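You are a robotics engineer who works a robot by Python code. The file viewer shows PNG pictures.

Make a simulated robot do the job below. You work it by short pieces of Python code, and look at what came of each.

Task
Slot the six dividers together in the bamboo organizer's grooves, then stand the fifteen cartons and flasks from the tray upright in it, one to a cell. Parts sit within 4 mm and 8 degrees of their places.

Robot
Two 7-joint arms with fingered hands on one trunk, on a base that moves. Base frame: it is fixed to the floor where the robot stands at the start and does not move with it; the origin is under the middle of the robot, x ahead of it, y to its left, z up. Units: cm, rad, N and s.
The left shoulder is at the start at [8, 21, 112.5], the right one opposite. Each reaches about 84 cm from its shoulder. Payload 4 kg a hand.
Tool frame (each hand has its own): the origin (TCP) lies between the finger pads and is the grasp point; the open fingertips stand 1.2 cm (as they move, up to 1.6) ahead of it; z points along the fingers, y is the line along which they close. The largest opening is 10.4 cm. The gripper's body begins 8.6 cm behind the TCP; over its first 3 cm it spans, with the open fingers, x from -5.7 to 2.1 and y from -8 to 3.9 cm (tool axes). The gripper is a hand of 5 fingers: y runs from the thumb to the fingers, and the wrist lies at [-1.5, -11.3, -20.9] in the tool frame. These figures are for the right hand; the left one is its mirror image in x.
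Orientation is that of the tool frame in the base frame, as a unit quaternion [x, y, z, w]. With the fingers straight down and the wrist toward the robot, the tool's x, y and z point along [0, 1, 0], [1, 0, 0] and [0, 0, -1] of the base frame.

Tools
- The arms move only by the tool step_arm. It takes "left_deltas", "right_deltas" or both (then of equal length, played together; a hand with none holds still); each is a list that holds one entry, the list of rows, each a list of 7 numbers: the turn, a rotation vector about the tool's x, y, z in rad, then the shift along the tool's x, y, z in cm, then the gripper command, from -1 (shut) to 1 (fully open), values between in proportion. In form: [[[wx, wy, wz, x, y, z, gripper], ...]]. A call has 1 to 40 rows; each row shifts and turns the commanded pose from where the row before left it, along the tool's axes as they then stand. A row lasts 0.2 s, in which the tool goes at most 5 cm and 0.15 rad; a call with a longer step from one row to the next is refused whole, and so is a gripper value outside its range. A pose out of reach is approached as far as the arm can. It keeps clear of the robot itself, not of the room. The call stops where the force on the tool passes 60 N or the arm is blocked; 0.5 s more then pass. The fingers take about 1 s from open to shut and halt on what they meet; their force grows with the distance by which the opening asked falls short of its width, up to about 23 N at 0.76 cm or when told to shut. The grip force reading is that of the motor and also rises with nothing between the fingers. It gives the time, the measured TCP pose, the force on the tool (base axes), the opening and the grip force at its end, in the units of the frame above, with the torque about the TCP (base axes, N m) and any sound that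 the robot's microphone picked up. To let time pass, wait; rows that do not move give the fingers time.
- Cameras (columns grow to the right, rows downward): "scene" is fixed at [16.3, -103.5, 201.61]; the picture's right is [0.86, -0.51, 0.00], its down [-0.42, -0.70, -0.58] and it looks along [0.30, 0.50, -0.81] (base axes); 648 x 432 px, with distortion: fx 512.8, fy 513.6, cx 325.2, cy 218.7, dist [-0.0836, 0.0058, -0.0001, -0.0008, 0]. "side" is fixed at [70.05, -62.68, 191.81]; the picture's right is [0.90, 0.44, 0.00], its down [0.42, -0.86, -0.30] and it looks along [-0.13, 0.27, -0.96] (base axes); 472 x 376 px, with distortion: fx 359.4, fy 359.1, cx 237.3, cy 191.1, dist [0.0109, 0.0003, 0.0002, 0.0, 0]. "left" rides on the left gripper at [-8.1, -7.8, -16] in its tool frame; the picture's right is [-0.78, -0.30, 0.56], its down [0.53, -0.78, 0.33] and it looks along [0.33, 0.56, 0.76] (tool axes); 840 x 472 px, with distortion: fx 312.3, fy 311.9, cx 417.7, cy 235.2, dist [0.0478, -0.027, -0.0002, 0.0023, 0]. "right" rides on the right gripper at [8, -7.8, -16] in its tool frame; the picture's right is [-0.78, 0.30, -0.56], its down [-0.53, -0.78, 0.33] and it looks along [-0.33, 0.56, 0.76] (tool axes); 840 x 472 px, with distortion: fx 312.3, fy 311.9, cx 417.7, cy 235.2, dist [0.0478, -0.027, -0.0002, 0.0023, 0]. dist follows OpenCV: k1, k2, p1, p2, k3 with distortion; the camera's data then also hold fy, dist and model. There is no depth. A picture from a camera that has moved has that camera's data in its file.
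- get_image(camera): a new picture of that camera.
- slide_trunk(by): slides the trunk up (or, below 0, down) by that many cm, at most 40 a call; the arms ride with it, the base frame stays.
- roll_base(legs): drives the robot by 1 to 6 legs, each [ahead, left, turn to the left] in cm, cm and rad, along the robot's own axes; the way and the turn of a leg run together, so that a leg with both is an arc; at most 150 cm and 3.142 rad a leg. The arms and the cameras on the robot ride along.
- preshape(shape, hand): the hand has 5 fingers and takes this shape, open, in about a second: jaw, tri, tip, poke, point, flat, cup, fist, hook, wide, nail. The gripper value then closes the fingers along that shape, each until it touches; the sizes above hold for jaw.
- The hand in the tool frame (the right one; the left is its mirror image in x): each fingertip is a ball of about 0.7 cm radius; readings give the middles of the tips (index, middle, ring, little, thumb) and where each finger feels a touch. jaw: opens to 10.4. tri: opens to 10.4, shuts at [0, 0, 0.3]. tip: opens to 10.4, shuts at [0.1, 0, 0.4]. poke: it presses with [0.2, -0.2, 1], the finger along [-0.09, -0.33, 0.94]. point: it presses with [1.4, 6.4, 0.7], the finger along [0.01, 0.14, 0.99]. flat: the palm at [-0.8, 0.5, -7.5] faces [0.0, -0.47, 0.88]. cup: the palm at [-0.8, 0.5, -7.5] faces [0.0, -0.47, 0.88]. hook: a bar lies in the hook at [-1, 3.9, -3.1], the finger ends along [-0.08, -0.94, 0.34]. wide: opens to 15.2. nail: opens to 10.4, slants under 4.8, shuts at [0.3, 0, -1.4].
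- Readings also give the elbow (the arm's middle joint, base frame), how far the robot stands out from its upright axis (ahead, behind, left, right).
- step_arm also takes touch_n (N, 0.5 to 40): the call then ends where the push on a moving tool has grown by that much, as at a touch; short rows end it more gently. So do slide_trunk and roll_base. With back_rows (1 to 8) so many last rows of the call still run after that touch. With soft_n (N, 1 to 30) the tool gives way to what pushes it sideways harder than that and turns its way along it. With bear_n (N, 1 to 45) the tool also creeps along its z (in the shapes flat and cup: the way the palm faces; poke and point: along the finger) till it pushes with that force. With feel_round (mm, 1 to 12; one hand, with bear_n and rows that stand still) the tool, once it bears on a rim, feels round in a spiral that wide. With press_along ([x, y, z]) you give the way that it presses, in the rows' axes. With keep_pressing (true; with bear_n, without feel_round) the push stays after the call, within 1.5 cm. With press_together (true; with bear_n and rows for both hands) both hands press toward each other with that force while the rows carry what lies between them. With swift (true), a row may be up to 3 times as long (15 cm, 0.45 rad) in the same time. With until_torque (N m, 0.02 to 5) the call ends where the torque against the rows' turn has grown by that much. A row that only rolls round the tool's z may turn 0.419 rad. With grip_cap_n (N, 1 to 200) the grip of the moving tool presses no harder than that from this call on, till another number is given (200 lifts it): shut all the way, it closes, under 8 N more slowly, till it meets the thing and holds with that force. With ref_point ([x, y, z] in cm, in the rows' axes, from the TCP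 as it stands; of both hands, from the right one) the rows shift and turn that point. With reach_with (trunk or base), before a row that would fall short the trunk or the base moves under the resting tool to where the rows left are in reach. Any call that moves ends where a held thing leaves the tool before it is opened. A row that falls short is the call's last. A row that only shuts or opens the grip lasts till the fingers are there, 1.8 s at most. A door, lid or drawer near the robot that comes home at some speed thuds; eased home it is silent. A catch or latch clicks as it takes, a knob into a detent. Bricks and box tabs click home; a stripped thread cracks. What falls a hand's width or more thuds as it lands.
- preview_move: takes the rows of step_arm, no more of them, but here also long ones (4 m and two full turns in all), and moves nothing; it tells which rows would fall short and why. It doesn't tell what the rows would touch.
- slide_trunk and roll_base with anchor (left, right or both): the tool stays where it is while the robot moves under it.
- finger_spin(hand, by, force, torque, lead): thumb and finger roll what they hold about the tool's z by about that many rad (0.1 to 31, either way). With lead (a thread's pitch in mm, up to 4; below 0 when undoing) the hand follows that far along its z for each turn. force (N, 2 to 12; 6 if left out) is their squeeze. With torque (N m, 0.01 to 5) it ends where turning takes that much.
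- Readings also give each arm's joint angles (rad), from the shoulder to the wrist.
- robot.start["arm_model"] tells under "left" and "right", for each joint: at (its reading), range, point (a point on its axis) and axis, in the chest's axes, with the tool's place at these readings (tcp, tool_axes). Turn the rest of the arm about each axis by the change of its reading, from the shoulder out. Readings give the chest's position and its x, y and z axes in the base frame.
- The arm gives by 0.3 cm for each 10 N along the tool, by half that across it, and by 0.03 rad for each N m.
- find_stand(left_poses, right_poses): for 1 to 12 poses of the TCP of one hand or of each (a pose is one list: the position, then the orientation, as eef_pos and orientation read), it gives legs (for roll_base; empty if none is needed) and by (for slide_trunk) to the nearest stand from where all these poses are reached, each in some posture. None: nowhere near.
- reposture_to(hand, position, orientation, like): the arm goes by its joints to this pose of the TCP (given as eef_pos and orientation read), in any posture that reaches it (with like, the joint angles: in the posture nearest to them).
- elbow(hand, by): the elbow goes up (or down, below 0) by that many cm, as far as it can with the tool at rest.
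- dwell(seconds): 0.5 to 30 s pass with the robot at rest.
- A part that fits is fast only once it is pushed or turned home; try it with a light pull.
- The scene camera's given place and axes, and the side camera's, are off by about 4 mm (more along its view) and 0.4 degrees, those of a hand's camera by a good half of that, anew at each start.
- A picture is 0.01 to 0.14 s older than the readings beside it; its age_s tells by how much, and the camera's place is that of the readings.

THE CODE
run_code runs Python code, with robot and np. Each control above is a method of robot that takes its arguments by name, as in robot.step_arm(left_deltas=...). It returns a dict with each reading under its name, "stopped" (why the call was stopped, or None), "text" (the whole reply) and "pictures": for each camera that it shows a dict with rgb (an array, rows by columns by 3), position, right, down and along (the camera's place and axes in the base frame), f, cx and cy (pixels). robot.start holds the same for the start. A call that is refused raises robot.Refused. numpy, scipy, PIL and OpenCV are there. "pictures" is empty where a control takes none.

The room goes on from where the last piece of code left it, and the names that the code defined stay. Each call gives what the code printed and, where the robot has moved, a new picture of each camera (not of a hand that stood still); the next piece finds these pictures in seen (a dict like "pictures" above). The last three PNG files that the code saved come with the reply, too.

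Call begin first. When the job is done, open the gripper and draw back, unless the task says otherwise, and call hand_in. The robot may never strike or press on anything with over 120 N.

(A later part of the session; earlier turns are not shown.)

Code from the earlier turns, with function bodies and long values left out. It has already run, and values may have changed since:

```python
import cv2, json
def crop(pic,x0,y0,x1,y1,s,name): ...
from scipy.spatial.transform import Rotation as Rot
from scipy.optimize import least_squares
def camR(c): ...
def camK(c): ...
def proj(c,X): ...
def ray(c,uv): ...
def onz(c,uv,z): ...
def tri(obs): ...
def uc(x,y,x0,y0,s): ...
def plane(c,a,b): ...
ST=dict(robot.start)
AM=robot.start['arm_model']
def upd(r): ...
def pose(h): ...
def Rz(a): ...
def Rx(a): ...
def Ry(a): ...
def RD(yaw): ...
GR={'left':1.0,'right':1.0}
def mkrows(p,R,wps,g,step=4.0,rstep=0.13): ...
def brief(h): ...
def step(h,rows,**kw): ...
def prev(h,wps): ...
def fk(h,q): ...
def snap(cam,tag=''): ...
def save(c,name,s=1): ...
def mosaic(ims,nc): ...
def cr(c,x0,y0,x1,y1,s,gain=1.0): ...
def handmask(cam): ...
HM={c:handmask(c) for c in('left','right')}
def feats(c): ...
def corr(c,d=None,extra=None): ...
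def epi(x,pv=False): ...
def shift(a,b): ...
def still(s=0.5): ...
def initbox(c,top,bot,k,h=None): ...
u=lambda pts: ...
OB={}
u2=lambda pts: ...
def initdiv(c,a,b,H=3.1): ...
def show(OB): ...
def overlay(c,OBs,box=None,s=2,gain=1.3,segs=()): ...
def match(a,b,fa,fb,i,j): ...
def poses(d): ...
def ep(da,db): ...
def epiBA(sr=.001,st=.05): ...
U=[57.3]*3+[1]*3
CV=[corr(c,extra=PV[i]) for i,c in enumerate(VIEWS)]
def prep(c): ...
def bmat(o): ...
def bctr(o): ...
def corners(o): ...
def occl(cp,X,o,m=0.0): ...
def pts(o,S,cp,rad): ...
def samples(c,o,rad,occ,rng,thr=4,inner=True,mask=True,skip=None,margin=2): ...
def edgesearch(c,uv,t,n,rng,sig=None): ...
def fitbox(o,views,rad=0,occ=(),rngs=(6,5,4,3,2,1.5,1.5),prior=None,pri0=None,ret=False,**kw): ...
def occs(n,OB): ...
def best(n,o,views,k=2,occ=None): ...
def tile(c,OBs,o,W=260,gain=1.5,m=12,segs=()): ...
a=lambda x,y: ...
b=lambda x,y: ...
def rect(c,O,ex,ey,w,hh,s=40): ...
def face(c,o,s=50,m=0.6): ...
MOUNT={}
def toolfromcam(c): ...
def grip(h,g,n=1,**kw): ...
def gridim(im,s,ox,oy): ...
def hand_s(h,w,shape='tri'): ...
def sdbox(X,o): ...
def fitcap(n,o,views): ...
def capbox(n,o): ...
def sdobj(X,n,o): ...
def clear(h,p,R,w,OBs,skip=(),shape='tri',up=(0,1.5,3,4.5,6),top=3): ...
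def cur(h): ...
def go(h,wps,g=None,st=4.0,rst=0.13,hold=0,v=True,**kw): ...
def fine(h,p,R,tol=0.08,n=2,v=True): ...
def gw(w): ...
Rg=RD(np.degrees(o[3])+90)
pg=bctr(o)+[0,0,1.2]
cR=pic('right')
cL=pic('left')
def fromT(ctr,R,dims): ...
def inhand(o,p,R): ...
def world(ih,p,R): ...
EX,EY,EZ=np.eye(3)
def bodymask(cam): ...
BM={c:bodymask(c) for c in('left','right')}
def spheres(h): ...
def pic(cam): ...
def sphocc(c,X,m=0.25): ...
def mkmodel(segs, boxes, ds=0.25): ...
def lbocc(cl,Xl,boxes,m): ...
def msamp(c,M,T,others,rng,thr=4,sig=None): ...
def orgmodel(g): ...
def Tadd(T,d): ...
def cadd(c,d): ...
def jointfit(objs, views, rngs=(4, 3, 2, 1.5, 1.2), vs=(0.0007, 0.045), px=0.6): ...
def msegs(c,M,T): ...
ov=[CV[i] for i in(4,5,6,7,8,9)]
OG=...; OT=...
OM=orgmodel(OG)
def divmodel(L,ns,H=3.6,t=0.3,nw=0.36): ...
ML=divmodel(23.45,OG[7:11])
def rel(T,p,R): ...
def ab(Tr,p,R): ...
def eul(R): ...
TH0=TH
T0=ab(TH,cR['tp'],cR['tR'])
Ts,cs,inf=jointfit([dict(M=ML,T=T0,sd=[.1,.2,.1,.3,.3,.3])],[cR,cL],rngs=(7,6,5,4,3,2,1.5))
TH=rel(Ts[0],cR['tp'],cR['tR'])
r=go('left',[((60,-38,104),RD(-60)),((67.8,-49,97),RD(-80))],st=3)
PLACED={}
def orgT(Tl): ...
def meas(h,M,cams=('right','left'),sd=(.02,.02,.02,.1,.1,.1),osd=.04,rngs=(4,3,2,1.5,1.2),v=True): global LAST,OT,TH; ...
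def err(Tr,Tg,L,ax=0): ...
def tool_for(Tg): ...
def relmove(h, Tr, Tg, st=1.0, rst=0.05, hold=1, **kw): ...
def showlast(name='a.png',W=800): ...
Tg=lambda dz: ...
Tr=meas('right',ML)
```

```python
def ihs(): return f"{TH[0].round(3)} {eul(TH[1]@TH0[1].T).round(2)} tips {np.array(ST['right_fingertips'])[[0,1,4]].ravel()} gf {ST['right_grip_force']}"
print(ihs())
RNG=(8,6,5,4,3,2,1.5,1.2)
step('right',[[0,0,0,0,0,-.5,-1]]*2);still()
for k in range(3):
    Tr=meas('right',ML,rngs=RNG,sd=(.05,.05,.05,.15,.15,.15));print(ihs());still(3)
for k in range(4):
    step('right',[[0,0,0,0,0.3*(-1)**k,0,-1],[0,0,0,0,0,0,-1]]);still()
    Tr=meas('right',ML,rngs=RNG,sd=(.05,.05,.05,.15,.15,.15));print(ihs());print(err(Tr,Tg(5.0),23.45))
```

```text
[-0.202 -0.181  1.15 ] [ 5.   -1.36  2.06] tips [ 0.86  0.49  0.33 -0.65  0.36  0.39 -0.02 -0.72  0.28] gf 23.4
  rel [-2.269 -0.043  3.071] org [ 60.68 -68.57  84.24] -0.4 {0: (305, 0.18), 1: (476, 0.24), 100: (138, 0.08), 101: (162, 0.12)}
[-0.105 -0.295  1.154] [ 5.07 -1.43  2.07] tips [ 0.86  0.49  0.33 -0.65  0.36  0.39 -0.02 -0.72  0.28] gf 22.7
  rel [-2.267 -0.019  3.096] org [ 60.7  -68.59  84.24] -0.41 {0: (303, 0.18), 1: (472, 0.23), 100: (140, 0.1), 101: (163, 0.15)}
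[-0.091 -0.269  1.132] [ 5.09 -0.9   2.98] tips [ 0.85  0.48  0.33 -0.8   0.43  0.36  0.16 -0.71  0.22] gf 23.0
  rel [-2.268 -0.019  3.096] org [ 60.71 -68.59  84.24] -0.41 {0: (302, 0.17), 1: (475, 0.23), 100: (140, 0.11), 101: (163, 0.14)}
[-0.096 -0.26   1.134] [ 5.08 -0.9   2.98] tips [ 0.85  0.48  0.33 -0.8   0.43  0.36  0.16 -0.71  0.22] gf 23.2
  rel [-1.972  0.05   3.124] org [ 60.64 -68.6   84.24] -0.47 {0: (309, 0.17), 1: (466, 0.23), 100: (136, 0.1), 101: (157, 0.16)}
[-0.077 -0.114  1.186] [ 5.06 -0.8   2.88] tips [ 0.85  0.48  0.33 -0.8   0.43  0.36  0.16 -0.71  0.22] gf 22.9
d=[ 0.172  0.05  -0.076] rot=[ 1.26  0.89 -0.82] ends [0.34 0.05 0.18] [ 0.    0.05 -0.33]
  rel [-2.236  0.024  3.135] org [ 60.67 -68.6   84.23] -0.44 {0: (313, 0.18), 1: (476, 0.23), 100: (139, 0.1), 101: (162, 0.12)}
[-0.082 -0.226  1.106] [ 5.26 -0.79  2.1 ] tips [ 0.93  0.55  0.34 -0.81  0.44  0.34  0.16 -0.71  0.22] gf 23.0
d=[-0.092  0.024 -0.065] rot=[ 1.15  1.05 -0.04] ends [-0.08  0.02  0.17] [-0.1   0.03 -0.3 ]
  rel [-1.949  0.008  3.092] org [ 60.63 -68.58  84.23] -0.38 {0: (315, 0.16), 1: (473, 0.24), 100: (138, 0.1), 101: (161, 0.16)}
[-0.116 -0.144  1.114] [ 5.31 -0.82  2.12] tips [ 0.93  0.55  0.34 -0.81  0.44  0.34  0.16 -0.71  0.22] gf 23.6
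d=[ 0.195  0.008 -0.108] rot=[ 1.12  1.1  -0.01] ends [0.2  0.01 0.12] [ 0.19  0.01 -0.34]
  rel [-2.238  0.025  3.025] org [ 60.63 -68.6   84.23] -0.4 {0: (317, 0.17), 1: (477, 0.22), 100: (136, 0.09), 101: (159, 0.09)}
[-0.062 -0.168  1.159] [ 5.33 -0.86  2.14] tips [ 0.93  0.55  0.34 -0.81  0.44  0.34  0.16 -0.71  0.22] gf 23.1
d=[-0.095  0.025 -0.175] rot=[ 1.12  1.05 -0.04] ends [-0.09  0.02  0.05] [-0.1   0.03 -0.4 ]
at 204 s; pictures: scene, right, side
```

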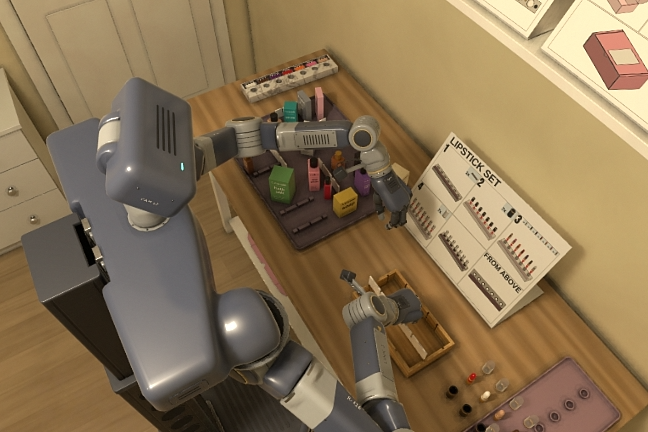

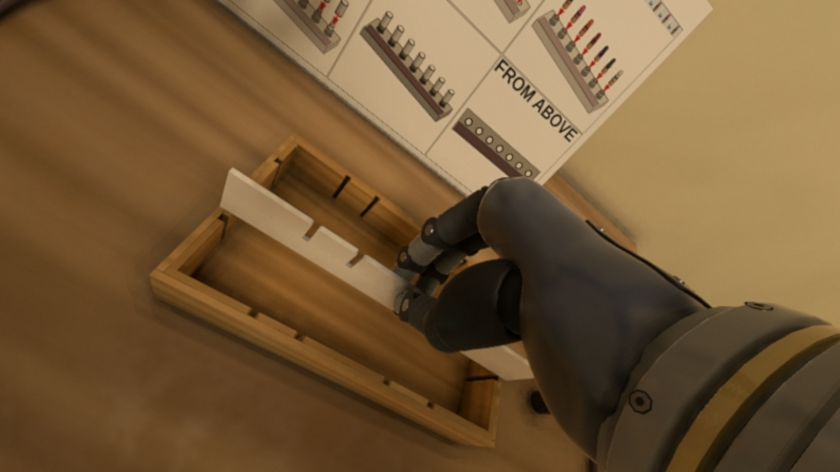

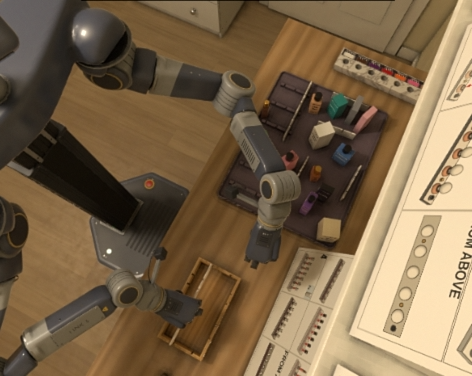

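```python
def toolof(c0,c1):
    dR=camR(c1).T@camR(c0);return c1['position']+dR@(c0['tp']-c0['position']),dR@c0['tR']
def meas(h,M,cams=('right','left'),sd=(.05,.05,.05,.15,.15,.15),osd=.04,rngs=RNG,v=False):
    global TH,OT,LAST,QQ
    vs=[pic(k) for k in cams];i=cams.index(h);ch=vs[i];T0=ab(TH,ch['tp'],ch['tR'])
    objs=[dict(M=OM,T=OT,sd=[1e-5,1e-5,osd/15,osd,osd,.01]),dict(M=M,T=T0,sd=sd)]+[dict(M=m,T=orgT(t),sd=[1e-4]*6,occ=True) for m,t in PLACED.values()]
    Ts,cs,inf=jointfit(objs,vs,rngs)
    Tr=rel(Ts[1],*Ts[0]);OT=Ts[0]
    TH=rel(Ts[1],*toolof(ch,cs[i]))
    LAST=(cs,Ts,inf,M);QQ=max(q[1] for k,q in inf['q'].items() if k>=100)
    if v or QQ>0.25: print('  rel',Tr[0].round(3),'org',OT[0].round(2),eul(OT[1])[2].round(2),inf['q'])
    return Tr
r=grip('right',-1,3,grip_cap_n=10);still()
for k in range(3):
    Tr=meas('right',ML);print(ihs());still(2)
for k in range(6):
    step('right',[[0,0,0,0,0.3*(-1)**k,0,-1],[0,0,0,0,0,0,-1]]);still()
    Tr=meas('right',ML);print(ihs());print(err(Tr,Tg(5.0),23.45))
```

```text
[-0.008 -0.142  1.255] [ 3.62 -1.48  6.17] tips [ 0.96  0.63  0.46 -0.85  0.5   0.39  0.17 -0.91  0.32] gf 10.2
[-0.049 -0.164  1.234] [ 3.74 -1.29  4.65] tips [ 0.96  0.63  0.46 -0.85  0.5   0.39  0.05 -0.8   0.26] gf 10.3
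[-0.062 -0.153  1.233] [ 4.48 -1.39  2.04] tips [ 0.96  0.63  0.46 -0.85  0.5   0.39  0.05 -0.8   0.26] gf 9.8
[-0.046 -0.199  1.264] [ 4.62  1.74 -0.23] tips [ 0.78  0.49  0.31 -0.75  0.51  0.35 -0.11 -0.75  0.32] gf 9.6
d=[ 0.186 -0.022 -0.155] rot=[3.59 0.39 2.39] ends [-0.3  -0.06  0.58] [ 0.67  0.01 -0.89]
[-0.069 -0.187  1.268] [4.8  1.38 0.63] tips [ 0.77  0.57  0.32 -0.97  0.48  0.4  -0.11 -0.75  0.32] gf 10.3
d=[-0.081 -0.052 -0.192] rot=[3.24 0.57 1.51] ends [-0.39 -0.07  0.47] [ 0.23 -0.03 -0.86]
[-0.067 -0.188  1.262] [4.76 1.33 0.66] tips [ 0.77  0.57  0.32 -0.97  0.48  0.4  -0.11 -0.75  0.32] gf 10.3
d=[ 0.161 -0.075 -0.149] rot=[3.23 0.49 1.49] ends [-0.14 -0.1   0.51] [ 0.46 -0.05 -0.81]
[-0.063 -0.195  1.253] [4.33 0.26 1.06] tips [ 0.77  0.57  0.32 -0.82  0.49  0.34 -0.11 -0.75  0.32] gf 10.0
d=[-0.093 -0.019 -0.159] rot=[2.21 0.1  1.06] ends [-0.31 -0.03  0.29] [ 0.12 -0.01 -0.61]
[-0.063 -0.194  1.252] [4.24 0.29 1.06] tips [ 0.77  0.57  0.32 -0.82  0.49  0.34 -0.11 -0.75  0.32] gf 10.3
d=[ 0.153 -0.03  -0.12 ] rot=[ 2.17 -0.02  1.05] ends [-0.06 -0.04  0.32] [ 0.37 -0.02 -0.56]
[-0.068 -0.199  1.243] [4.27 0.32 1.03] tips [ 0.77  0.57  0.32 -0.82  0.49  0.34 -0.11 -0.75  0.32] gf 10.2
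d=[-0.06  -0.022 -0.195] rot=[2.33 0.09 1.08] ends [-0.28 -0.03  0.28] [ 0.16 -0.01 -0.67]
at 218 s; pictures: scene, side
```

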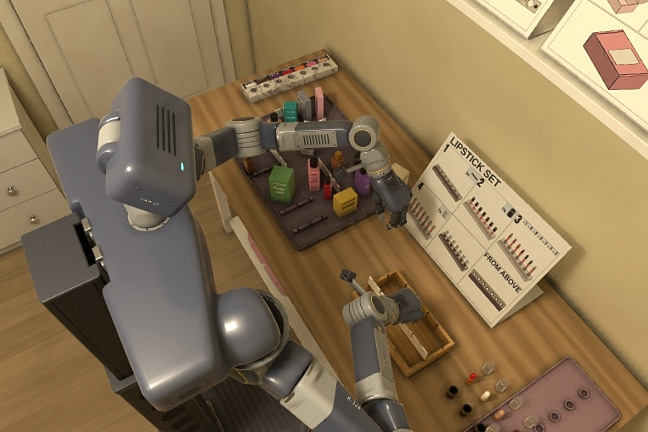

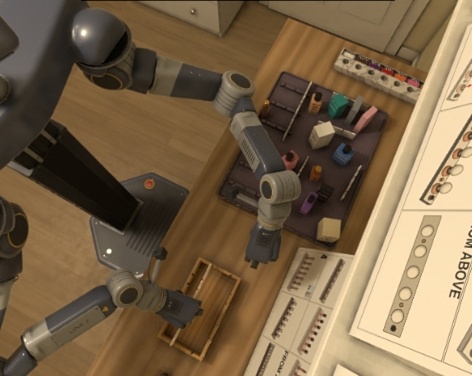

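```python
def divtarget(kind,g,z1,z2,sh=0):
    # z1: height above rim of the lower corner at local +x end, z2: at the -x end
    L=23.45 if kind=='L' else 12.86
    Rb=Rz(90) if kind=='L' else Rx(180)
    ex=Rb[:,0];a=np.arcsin((z1-z2)/L);ax=np.cross(ex,EZ)
    R=Rot.from_rotvec(ax*a).as_matrix();base=np.array([g,0,0]) if kind=='L' else np.array([0,g,0])
    return base+ex*sh+[0,0,(z1+z2)/2]+R@[0,0,1.8],R@Rb
def lowc(T,L):
    s=-np.sign(T[1][2,2]);return [T[0]+T[1]@[e*L/2,0,s*1.8] for e in(1,-1)]
def derr(Tr,Tg,L):
    a=lowc(Tr,L);b=lowc(Tg,L);lean=np.degrees(np.arcsin(Tr[1][2,1]))
    return np.array([a[0]-b[0],a[1]-b[1]]),lean,np.array([a[0][2],a[1][2]])
def servo(h,M,Tg,n=5,tol=.04,ztol=.12,**kw):
    for k in range(n+1):
        still();Tr=meas(h,M,**kw);e,lean,z=derr(Tr,Tg,M['L'])
        print(f" e+ {e[0].round(2)} e- {e[1].round(2)} z {z.round(2)} lean {lean:.1f} F {ST.get(h+'_mean force')} q {QQ}")
        if (np.abs(e[:,:2]).max()<tol and np.abs(e[:,2]).max()<ztol and abs(lean)<.7) or k==n or QQ>.3: break
        r=relmove(h,Tr,Tg)
        if r['stopped']: print(r['stopped']);break
    return Tr
Tr=servo('right',ML,divtarget('L',OG[5],0.25,0.85),n=6)
```

```text
e+ [-0.19  0.11  1.64] e- [ 0.14  0.14 -0.31] z [1.89 0.54] lean 0.3 F [-0.12, -0.25, -0.25] q 0.17
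 e+ [-0.05  0.    0.11] e- [-0.14 -0.    0.03] z [0.36 0.88] lean 0.0 F [0.0, 0.42, -0.14] q 0.14
 e+ [ 0.32 -0.03 -0.24] e- [-0.24 -0.    0.25] z [0.01 1.1 ] lean 0.6 F [0.49, -0.01, -0.21] q 0.14
 e+ [-0.07  0.01 -0.09] e- [-0.02  0.01  0.01] z [0.16 0.86] lean 0.1 F [-0.3, -0.23, -0.3] q 0.19
 e+ [-0.04  0.01  0.03] e- [ 0.01  0.01 -0.04] z [0.28 0.81] lean -0.7 F [0.04, 0.18, 0.0] q 0.15
at 223 s; pictures: scene, right, side
```

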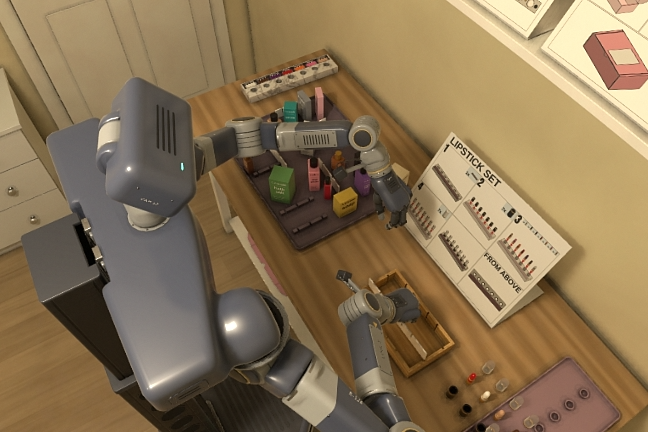

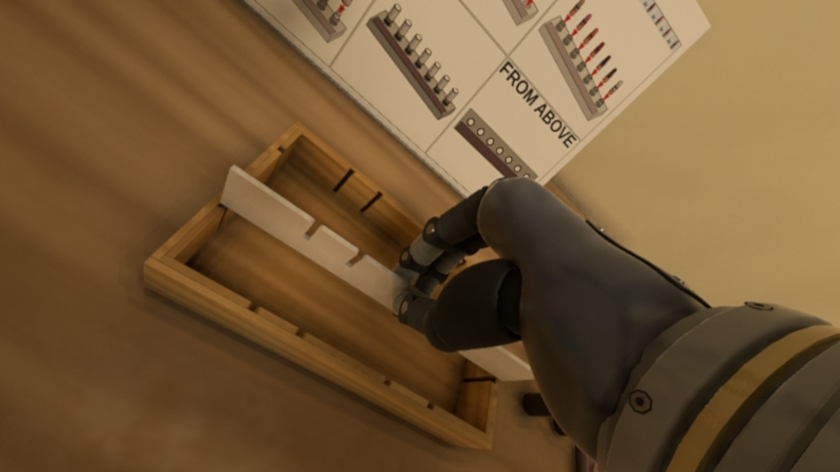

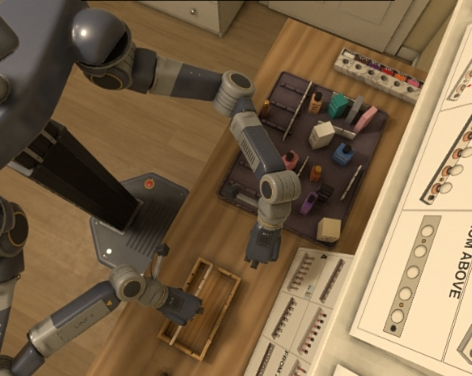

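```python
def status(h,M,Tg,**kw):
    still();Tr=meas(h,M,**kw);e,lean,z=derr(Tr,Tg,M['L'])
    print(f" e+ {e[0].round(2)} e- {e[1].round(2)} z {z.round(2)} lean {lean:.1f} F {ST.get(h+'_mean force')} T {ST.get(h+'_torque')} q {QQ}");return Tr
Tg1=divtarget('L',OG[5],-0.35,0.22)
r=relmove('right',Tr,Tg1,st=.3,touch_n=4);print(r['stopped'])
Tr=status('right',ML,Tg1);showlast()
```

```text
None
 e+ [0.04 0.01 0.07] e- [ 0.08  0.01 -0.07] z [-0.28  0.15] lean -0.2 F [-0.05, -0.11, 0.08] T [0.02, -0.03, -0.04] q 0.16
at 225 s; pictures: scene, right, side, a.png
```

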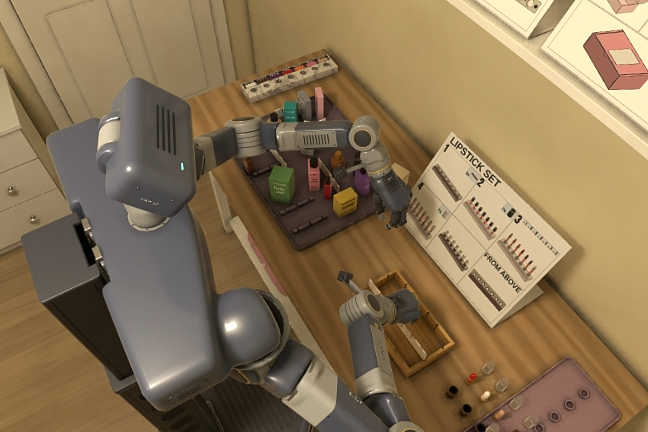

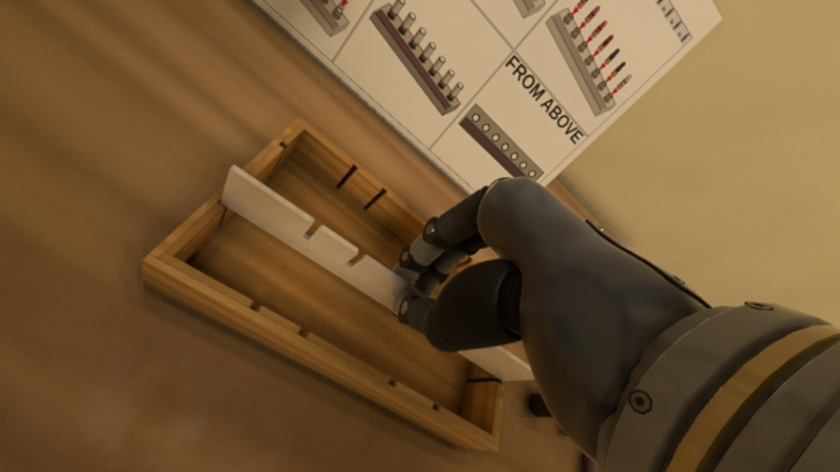

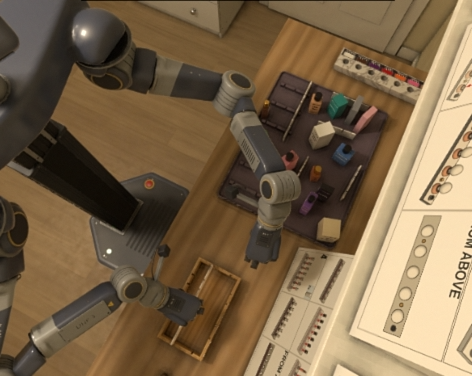

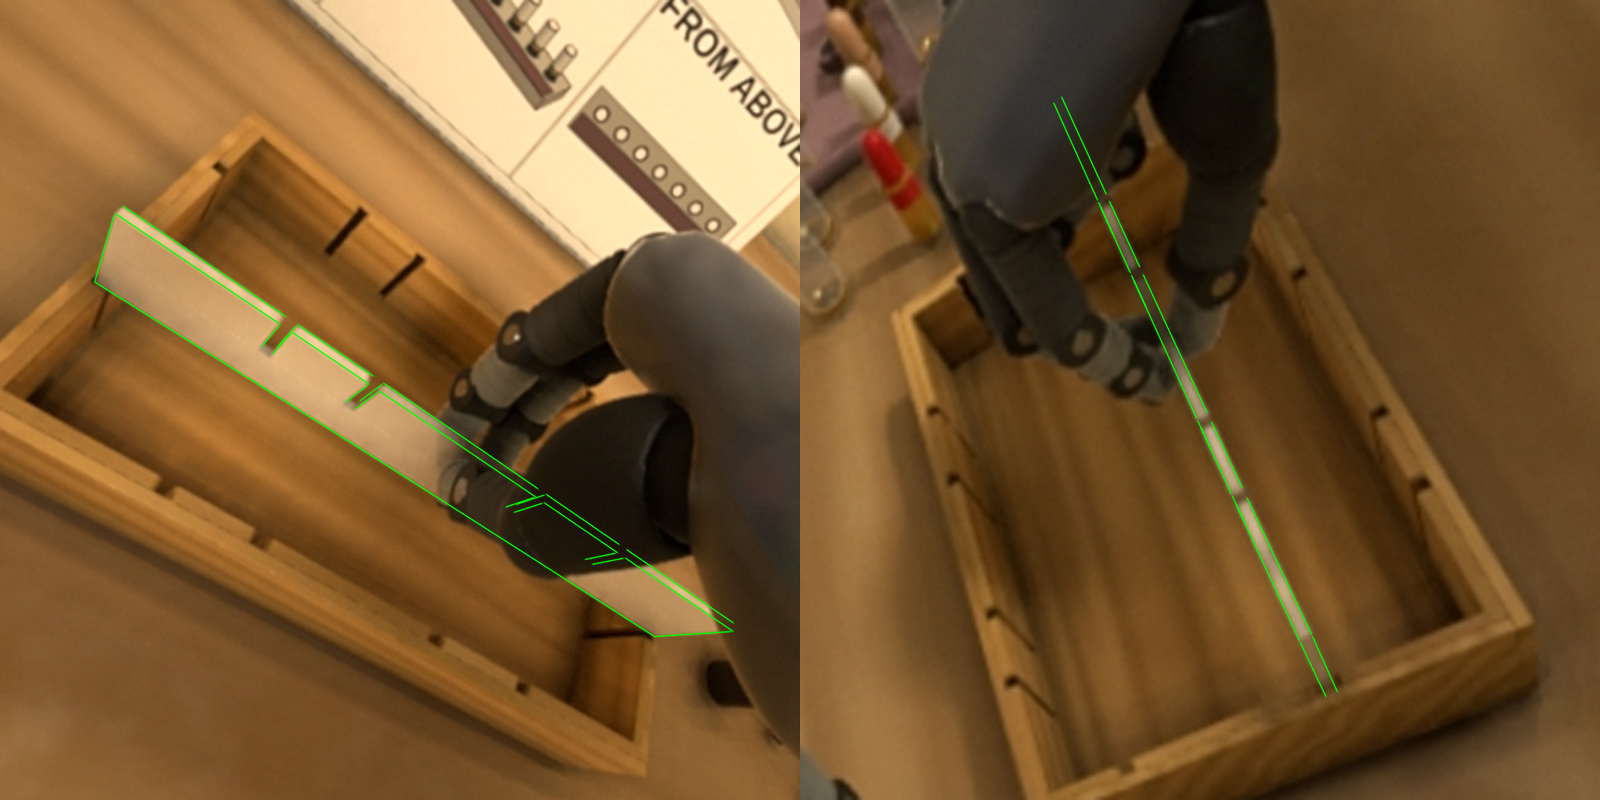

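```python
for z1,z2 in [(-0.5,-0.35),(-1.3,-1.3),(-2.4,-2.4),(-3.4,-3.4)]:
    Tg1=divtarget('L',OG[5],z1,z2)
    r=relmove('right',Tr,Tg1,st=.3,touch_n=4);print(r['stopped'])
    Tr=status('right',ML,Tg1);e,lean,z=derr(Tr,Tg1,23.45)
    if r['stopped'] or np.abs(e[:,2]).max()>.3: break
showlast()
```

```text
None
 e+ [-0.03 -0.06 -0.02] e- [-0.05 -0.06 -0.  ] z [-0.52 -0.35] lean -0.1 F [-0.18, -0.07, 0.16] T [0.0, 0.0, -0.03] q 0.16
None
 e+ [ 0.05  0.04 -0.03] e- [ 0.04  0.04 -0.02] z [-1.33 -1.32] lean -0.2 F [-0.05, 0.18, -0.55] T [-0.02, 0.03, 0.01] q 0.14
None
 e+ [0.03 0.05 0.06] e- [-0.03  0.05  0.01] z [-2.34 -2.39] lean -0.2 F [-0.23, -0.03, -0.32] T [-0.02, -0.05, -0.02] q 0.16
None
 e+ [-0.05 -0.05 -0.08] e- [-0.07 -0.05  0.05] z [-3.48 -3.35] lean 0.6 F [0.0, 0.23, -0.46] T [-0.02, 0.04, 0.02] q 0.11
at 231 s; pictures: scene, right, side, a.png
```

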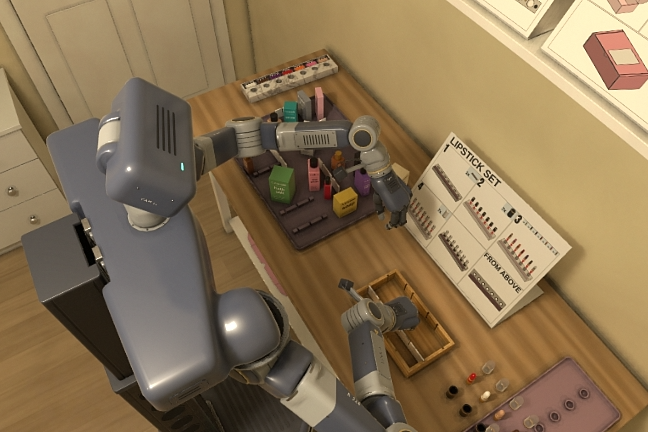

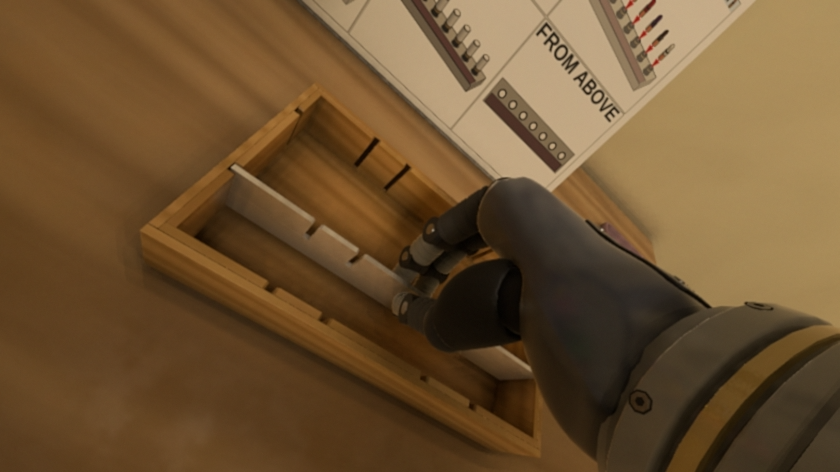

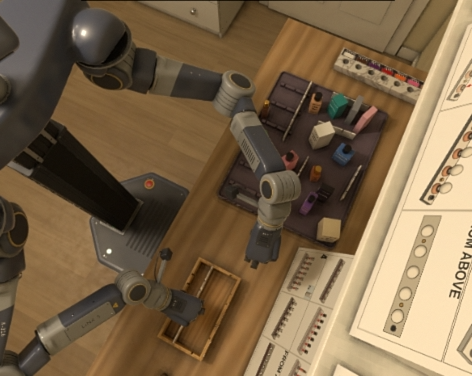

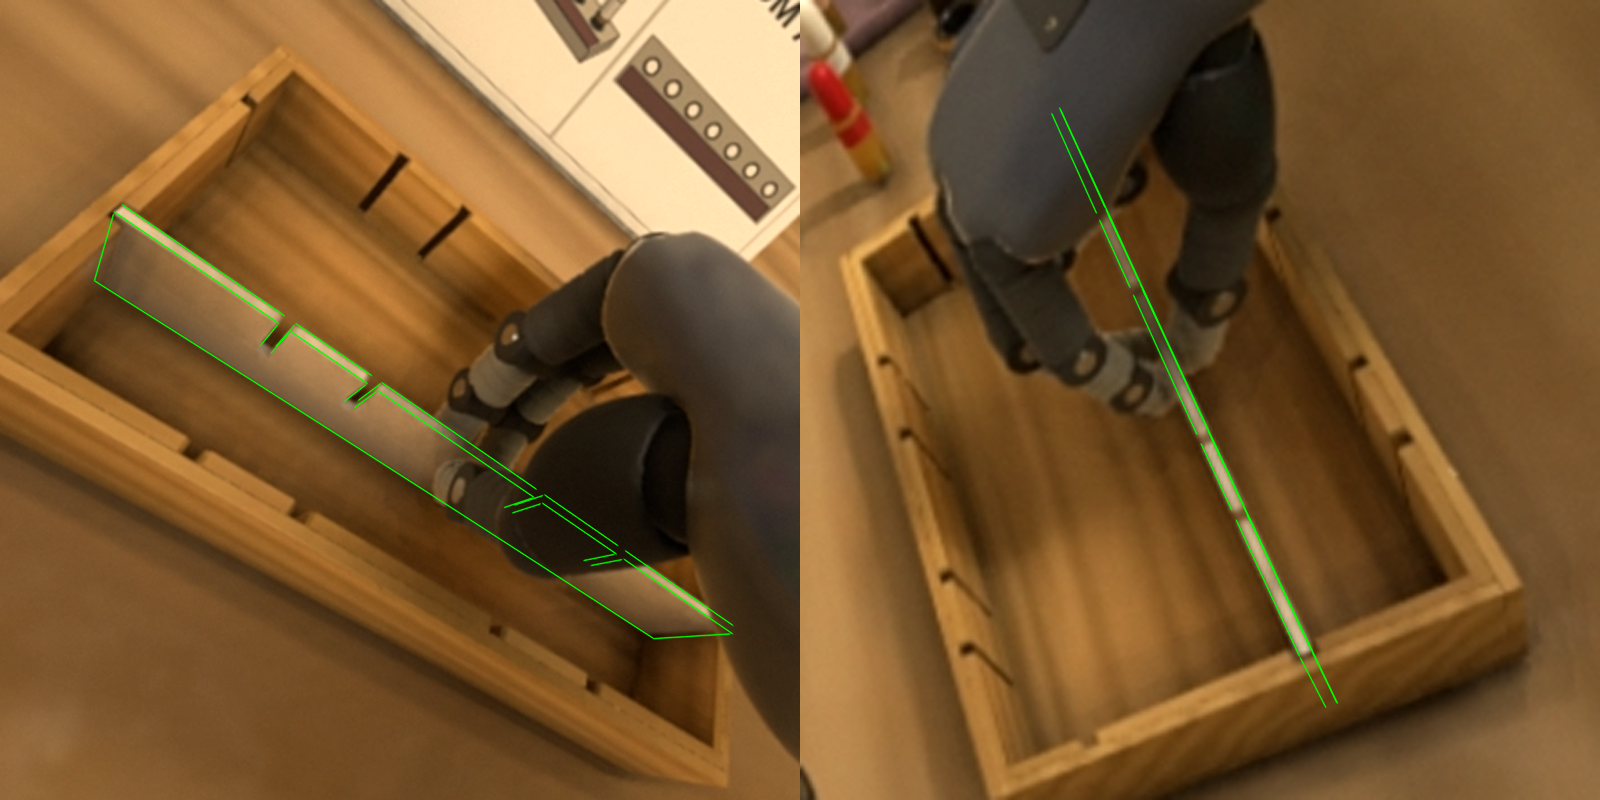

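```python
Tg1=divtarget('L',OG[5],-3.65,-3.65)
r=relmove('right',Tr,Tg1,st=.15,touch_n=3);print(r['stopped'])
Tr=status('right',ML,Tg1)
grip('right',gw(1.4),3);print(ST['right_fingertips'],ST['right_gripper_width'])
p,R=cur('right');go('right',[(p+[0,0,4],R)],st=1,touch_n=4);go('right',[(p+[0,0,12],RD(0))])
def checkplaced(M,Tl,cams=('right','left')):
    global OT,LAST
    vs=[pic(k) for k in cams]
    objs=[dict(M=OM,T=OT,sd=[1e-5,1e-5,.01,.1,.1,.01]),dict(M=M,T=orgT(Tl),sd=[.02]*3+[.1]*3)]+[dict(M=m,T=orgT(t),sd=[1e-4]*6,occ=True) for m,t in PLACED.values() if t is not Tl]
    Ts,cs,inf=jointfit(objs,vs,(4,3,2,1.5,1.2));OT=Ts[0];Tr=rel(Ts[1],*Ts[0]);LAST=(cs,Ts,inf,M)
    print('placed: d',(Tr[0]-Tl[0]).round(2),'rot',eul(Tr[1]@Tl[1].T).round(1),'org',OT[0].round(2),eul(OT[1])[2].round(2),inf['q']);return Tr
still();Tl=divtarget('L',OG[5],-3.6,-3.6);checkplaced(ML,Tl);PLACED['L1']=(ML,Tl);del OB['L1']
```

```text
None
 e+ [0.   0.01 0.08] e- [0.04 0.01 0.05] z [-3.57 -3.6 ] lean -0.3 F [-0.06, -0.5, 0.87] T [0.0, -0.04, 0.02] q 0.16
[[0.79, 1.34, 0.41], [-0.91, 1.39, 0.41], [-2.49, -0.67, -5.47], [-3.61, -0.81, -6.13], [-0.01, -1.53, 0.29]] 1.29
right p=[ 58.54 -68.55  87.72] err=[ 0.08  0.08 -0.09] rerr [-0.08  0.01  0.14] F=[0.0, -0.3, 0.5] w=1.29 gf=0.0 elb=[33.97, -97.11, 114.15] stop=None
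right p=[ 58.65 -68.47  95.51] err=[-0.03  0.01  0.12] rerr [-0.03  0.25 -0.03] F=[0.3, -0.7, 0.3] w=1.29 gf=0.0 elb=[35.53, -97.83, 119.69] stop=None
placed: d [0.01 0.01 0.05] rot [0.2 0.7 0.1] org [ 60.65 -68.62  84.25] -0.46 {0: (331, 0.17), 1: (558, 0.19), 100: (184, 0.09), 101: (184, 0.12)}
at 238 s; pictures: scene, right, side
```

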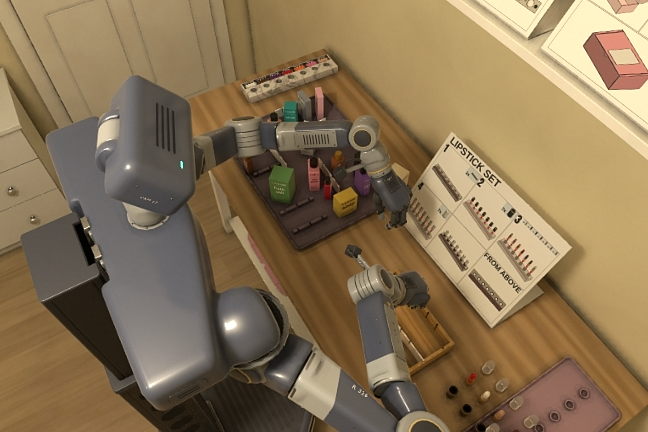

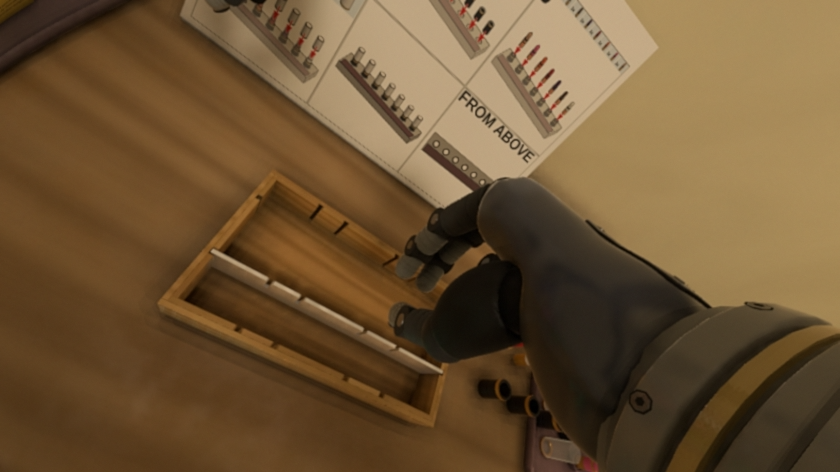

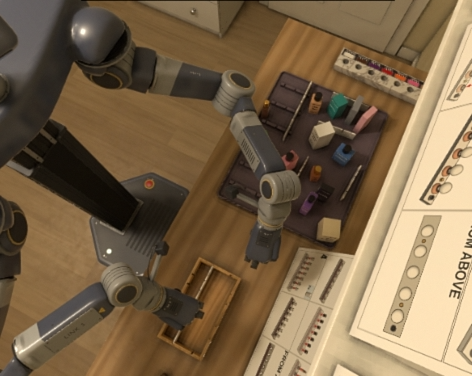

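```python
AX={h:np.array(AM[h]['axis'])/np.linalg.norm(AM[h]['axis'],axis=1,keepdims=True) for h in AM}
RG={h:np.array(AM[h]['range']) for h in AM}
def rodr(a,t):
    K=np.array([[0,-a[2],a[1]],[a[2],0,-a[0]],[-a[1],a[0],0]]);return np.eye(3)+np.sin(t)*K+(1-np.cos(t))*K@K
def fkJ(h,q):
    m=AM[h];R=np.eye(3);t=np.zeros(3);P_=[];A_=[]
    for i in range(7):
        pt=np.array(m['point'][i]);P_.append(R@pt+t);A_.append(R@AX[h][i])
        Ri=rodr(AX[h][i],q[i]-m['at'][i]);t=t+R@(pt-Ri@pt);R=R@Ri
    p=R@np.array(m['tcp'])+t;P_=np.array(P_);A_=np.array(A_)
    return p,R@np.array(m['tool_axes']).T,np.vstack([np.cross(A_,p-P_).T,A_.T*25]),P_
def ik(h,p,R,q,it=40,cen=0.05):
    q=np.array(q,float);lo,hi=RG[h].T;mid=(lo+hi)/2
    for k in range(it):
        pc,Rc,Jm,P_=fkJ(h,q);e=np.r_[p-pc,cv2.Rodrigues(R@Rc.T)[0].ravel()*25]
        u_=(q-mid)/((hi-lo)/2);W=1/(1+20*np.abs(u_)**10);Jw=Jm*W
        Ji=(W[:,None]*Jm.T)@np.linalg.inv(Jw@Jm.T+np.eye(6)*(2+0.05*e@e));dq=Ji@e
        if k<it-8: dq+=(np.eye(7)-Ji@Jm)@(-cen*8*u_**7)
        q=np.clip(q+dq*min(1,.4/(np.abs(dq).max()+1e-9)),lo,hi)
    pc,Rc,Jm,P_=fkJ(h,q);e=np.r_[p-pc,cv2.Rodrigues(R@Rc.T)[0].ravel()*25]
    return q,np.linalg.norm(e),np.minimum(q-lo,hi-q).min(),P_
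def tochest(p,R,st):
    Rb=Rz(st[2]);return Rb.T@(np.array(p)-[st[0]+.35,st[1],st[3]]),Rb.T@R
def stand(): 
    s=ST['robot x, y, heading'];return (s[0],s[1],np.degrees(s[2]),ST['chest position'][2])
def track(h,wps,st,q=None,v=True):
    q=np.array(ST[h+'_joint angles']) if q is None else q;worst=(0,9)
    pc,Rc,_,_=fkJ(h,q);out=[]
    for w in wps:
        p1,R1=tochest(w[0],w[1],st);rv=Rot.from_matrix(R1@Rc.T).as_rotvec();n=int(max(1,np.linalg.norm(rv)/.3,np.linalg.norm(p1-pc)/8))+1
        es=[];ms=[]
        for i in range(1,n+1):
            q,e,m,P_=ik(h,pc+(p1-pc)*i/n,Rot.from_rotvec(rv*i/n).as_matrix()@Rc,q,it=18);es.append(e);ms.append(m)
        pc,Rc=p1,R1;el=Rz(st[2])@P_[3]+[st[0],st[1],st[3]];out.append((max(es),min(ms),q,el))
        if v: print(f"  err {max(es):.2f} margin {min(ms):.2f} q {q.round(2)} elbow {el.round(0)}")
    return out
pL2=bctr(OB['L2'])+[0,0,1.2]
for st in [(14,-8,0,134),(13,-15,35,130),(13,-15,35,138),(13,-10,50,134),(20,-5,0,136)]:
    print(st);up=pL2+[0,0,14]
    track('right',[(up+[0,-10,0],RD(30)),(up,RD(100)),(up,RD(180)),(pL2,RD(180))],st)
```

```text
(14, -8, 0, 134)
  err 0.00 margin 0.55 q [ 0.55  0.99 -1.69  1.73  0.52 -1.08  0.82] elbow [ 42. -44. 118.]
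  err 0.00 margin 0.91 q [ 0.13  1.08 -1.39  1.11  1.56 -1.07 -0.94] elbow [ 47. -34. 120.]
  err 1.72 margin 0.00 q [-0.58  1.31 -1.68  0.03  2.04 -1.84 -2.56] elbow [ 47. -15. 127.]
  err 6.11 margin 0.00 q [-0.61  1.11 -1.45  0.03  1.8  -1.55 -2.68] elbow [ 45. -15. 120.]
(13, -15, 35, 130)
  err 0.00 margin 0.45 q [ 1.23  1.11 -1.87  2.11  0.46 -1.26  1.13] elbow [ 52. -45. 117.]
  err 0.00 margin 0.51 q [ 0.93  1.13 -1.57  1.6   1.46 -1.01 -0.56] elbow [ 56. -38. 117.]
  err 0.00 margin 0.37 q [ 0.41  1.4  -1.73  0.91  2.11 -1.64 -2.06] elbow [ 61. -24. 125.]
  err 0.00 margin 0.42 q [ 0.24  1.09 -1.62  0.53  1.87 -1.56 -2.31] elbow [ 57. -20. 116.]
(13, -15, 35, 138)
  err 0.00 margin 0.50 q [ 1.36  0.85 -2.02  1.94  0.21 -1.12  1.01] elbow [ 47. -45. 119.]
  err 0.00 margin 0.52 q [ 0.93  0.92 -1.6   1.46  1.34 -0.95 -0.72] elbow [ 53. -37. 120.]
  err 0.00 margin 0.41 q [ 0.35  1.21 -1.68  0.74  1.95 -1.59 -2.17] elbow [ 59. -22. 128.]
  err 1.37 margin 0.00 q [-0.05  0.98 -1.39  0.03  1.76 -1.51 -2.6 ] elbow [ 52. -14. 121.]
(13, -10, 50, 134)
  err 0.00 margin 0.17 q [ 1.7   1.52 -2.39  2.22  0.16 -0.82  1.59] elbow [ 53. -41. 134.]
  err 0.00 margin 0.18 q [ 1.51  1.34 -2.    1.79  1.7  -0.69 -0.77] elbow [ 56. -36. 128.]
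  err 0.00 margin 0.40 q [ 1.03  1.31 -1.81  1.28  1.97 -1.55 -2.05] elbow [ 62. -24. 127.]
  err 0.00 margin 0.49 q [ 0.91  0.97 -1.74  0.91  1.7  -1.48 -2.28] elbow [ 59. -20. 117.]
(20, -5, 0, 136)
  err 0.00 margin 0.48 q [ 0.83  0.79 -1.86  1.92  0.33 -1.13  0.75] elbow [ 41. -43. 115.]
  err 0.00 margin 0.70 q [ 0.34  0.95 -1.5   1.4   1.41 -1.05 -0.82] elbow [ 50. -36. 118.]
  err 0.00 margin 0.36 q [-0.25  1.28 -1.73  0.66  2.03 -1.65 -2.27] elbow [ 56. -21. 128.]
  err 1.93 margin 0.00 q [-0.6   1.03 -1.44  0.03  1.78 -1.56 -2.65] elbow [ 50. -13. 120.]
at 238 s; pictures: none, as the robot has not moved
```

```python
def B2W(p,R=None):
    st=stand();Rb=Rz(st[2]);pw=Rb@np.array([p[0],p[1],0.])+[st[0],st[1],p[2]]
    return (pw,Rb@R) if R is not None else pw
def drive(x,y,hd):
    st=stand();legs=[]
    d=Rz(-st[2])[:2,:2]@np.array([x-st[0],y-st[1]])
    if np.linalg.norm(d)>.5: legs.append([float(d[0]),float(d[1]),0])
    if abs(hd-st[2])>.7: legs.append([0,0,float(np.radians(hd-st[2]))])
    if legs:
        r=upd(robot.roll_base(legs=legs));print('drive',r['stopped'],np.array(stand()))
        return r
def trunk(z):
    d=z-ST['chest position'][2]
    if abs(d)>.5: r=upd(robot.slide_trunk(by=float(d)));print('trunk',r['stopped'],ST['chest position'][2])
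go('left',[((64,-40,106),RD(-60)),B2W((36,30,110),RD(-10))])
go('right',[((58,-68,102),RD(0))])
trunk(130)
drive(13,-10,45)
o=OB['L2']
for s in(-1,0,1): print(s,clear('right',bctr(o)+[0,s,1.2],RD(180),1.3,OB,('L2',)))
pg=bctr(o)+[0,-0.3,1.2];Rg=RD(np.degrees(o[3])+270);up=pg+[0,0,15]
prev('right',[(up,RD(60)),(up,RD(120)),(up,Rg),(pg,Rg)])
```

```text
left p=[ 49.73 -20.38 109.71] err=[ 0.29 -0.33  0.29] rerr [-0.01  0.18  0.  ] F=[0.1, 0.0, -0.3] w=1.5 gf=0.0 elb=[22.48, -3.54, 109.25] stop=None
right p=[ 57.89 -68.02 102.  ] err=[ 0.11  0.02 -0.  ] rerr [ 0.14 -0.35 -0.07] F=[0.5, -0.4, -0.6] w=1.29 gf=0.0 elb=[36.35, -98.17, 123.73] stop=None
trunk None 129.97
drive None [ 13.14   -9.43   45.665 129.91 ]
-1 [(1.91, 'tan'), (4.59, 'S3'), (4.63, 'brown')]
0 [(1.55, 'tan'), (4.64, 'S3'), (4.94, 'brown')]
1 [(0.59, 'tan'), (4.86, 'S3'), (5.4, 'brown')]
every row is in reach
right fingertips at the last pose, as now bent (base frame): [[58.9, 1.0, 83.1], [58.9, 2.7, 83.1], [61.0, 4.3, 89.0], [61.2, 5.4, 89.7], [61.8, 1.8, 83.2]]
at 249 s; pictures: scene, right, left, side
```

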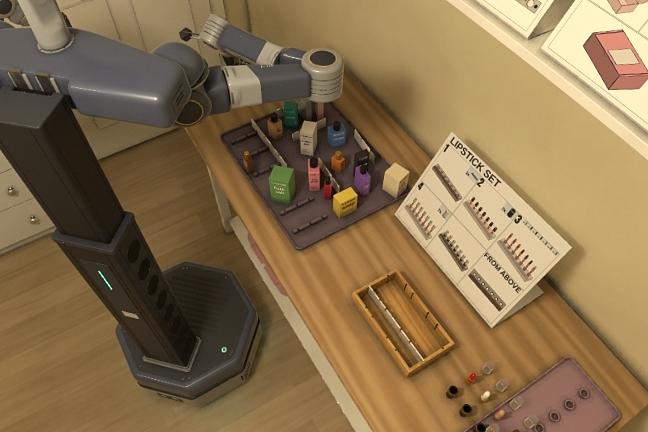

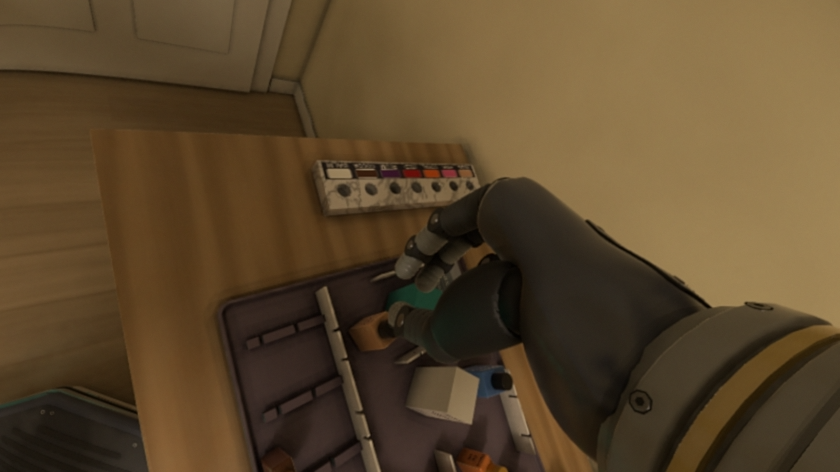

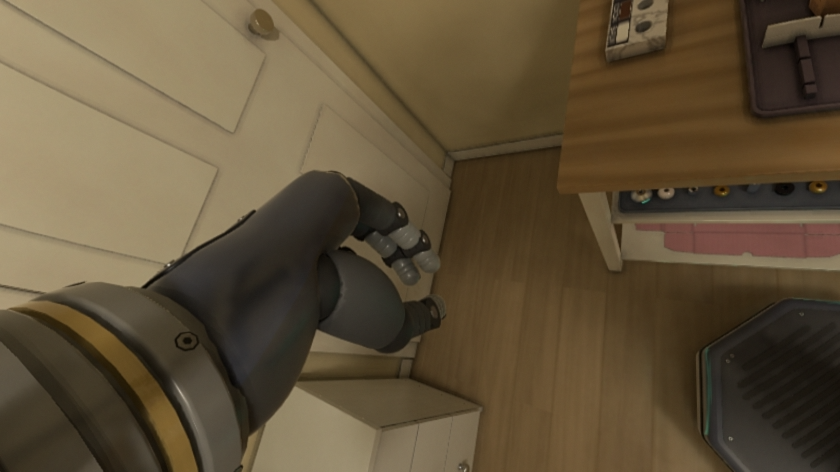

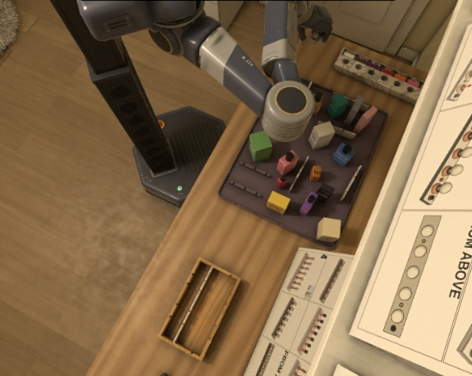

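```python
r=go('right',[(up,RD(60)),(up,RD(120)),(up,Rg)],g=gw(1.4))
print(np.array(ST['right_joint angles']))
go('right',[(pg+[0,0,3],Rg)],st=2);fine('right',pg+[0,0,3],Rg)
print(np.array(ST['right_joint angles']))
c=pic('right');save(overlay(c,OB,(100,100,620,472),2),'a.png')
```

```text
right p=[60.35  1.8  98.43] err=[-0.01 -0.06  0.08] rerr [-0.17 -0.05 -0.16] F=[-0.5, -0.1, 0.3] w=1.29 gf=0.1 elb=[62.76, -24.93, 126.86] stop=None
[ 0.934  1.44  -1.796  1.321  2.094 -1.581 -2.018]
right p=[60.54  1.63 86.55] err=[-0.2   0.11 -0.04] rerr [0.24 0.21 0.03] F=[0.5, -0.2, -0.3] w=1.29 gf=0.1 elb=[61.75, -22.44, 120.19] stop=None
fine right [60.38  1.6  86.42] err [-0.03  0.15  0.09] [-0.08 -0.19  0.08]
[ 0.859  1.23  -1.93   1.103  1.99  -1.44  -2.183]
at 258 s; pictures: scene, right, side, a.png
```

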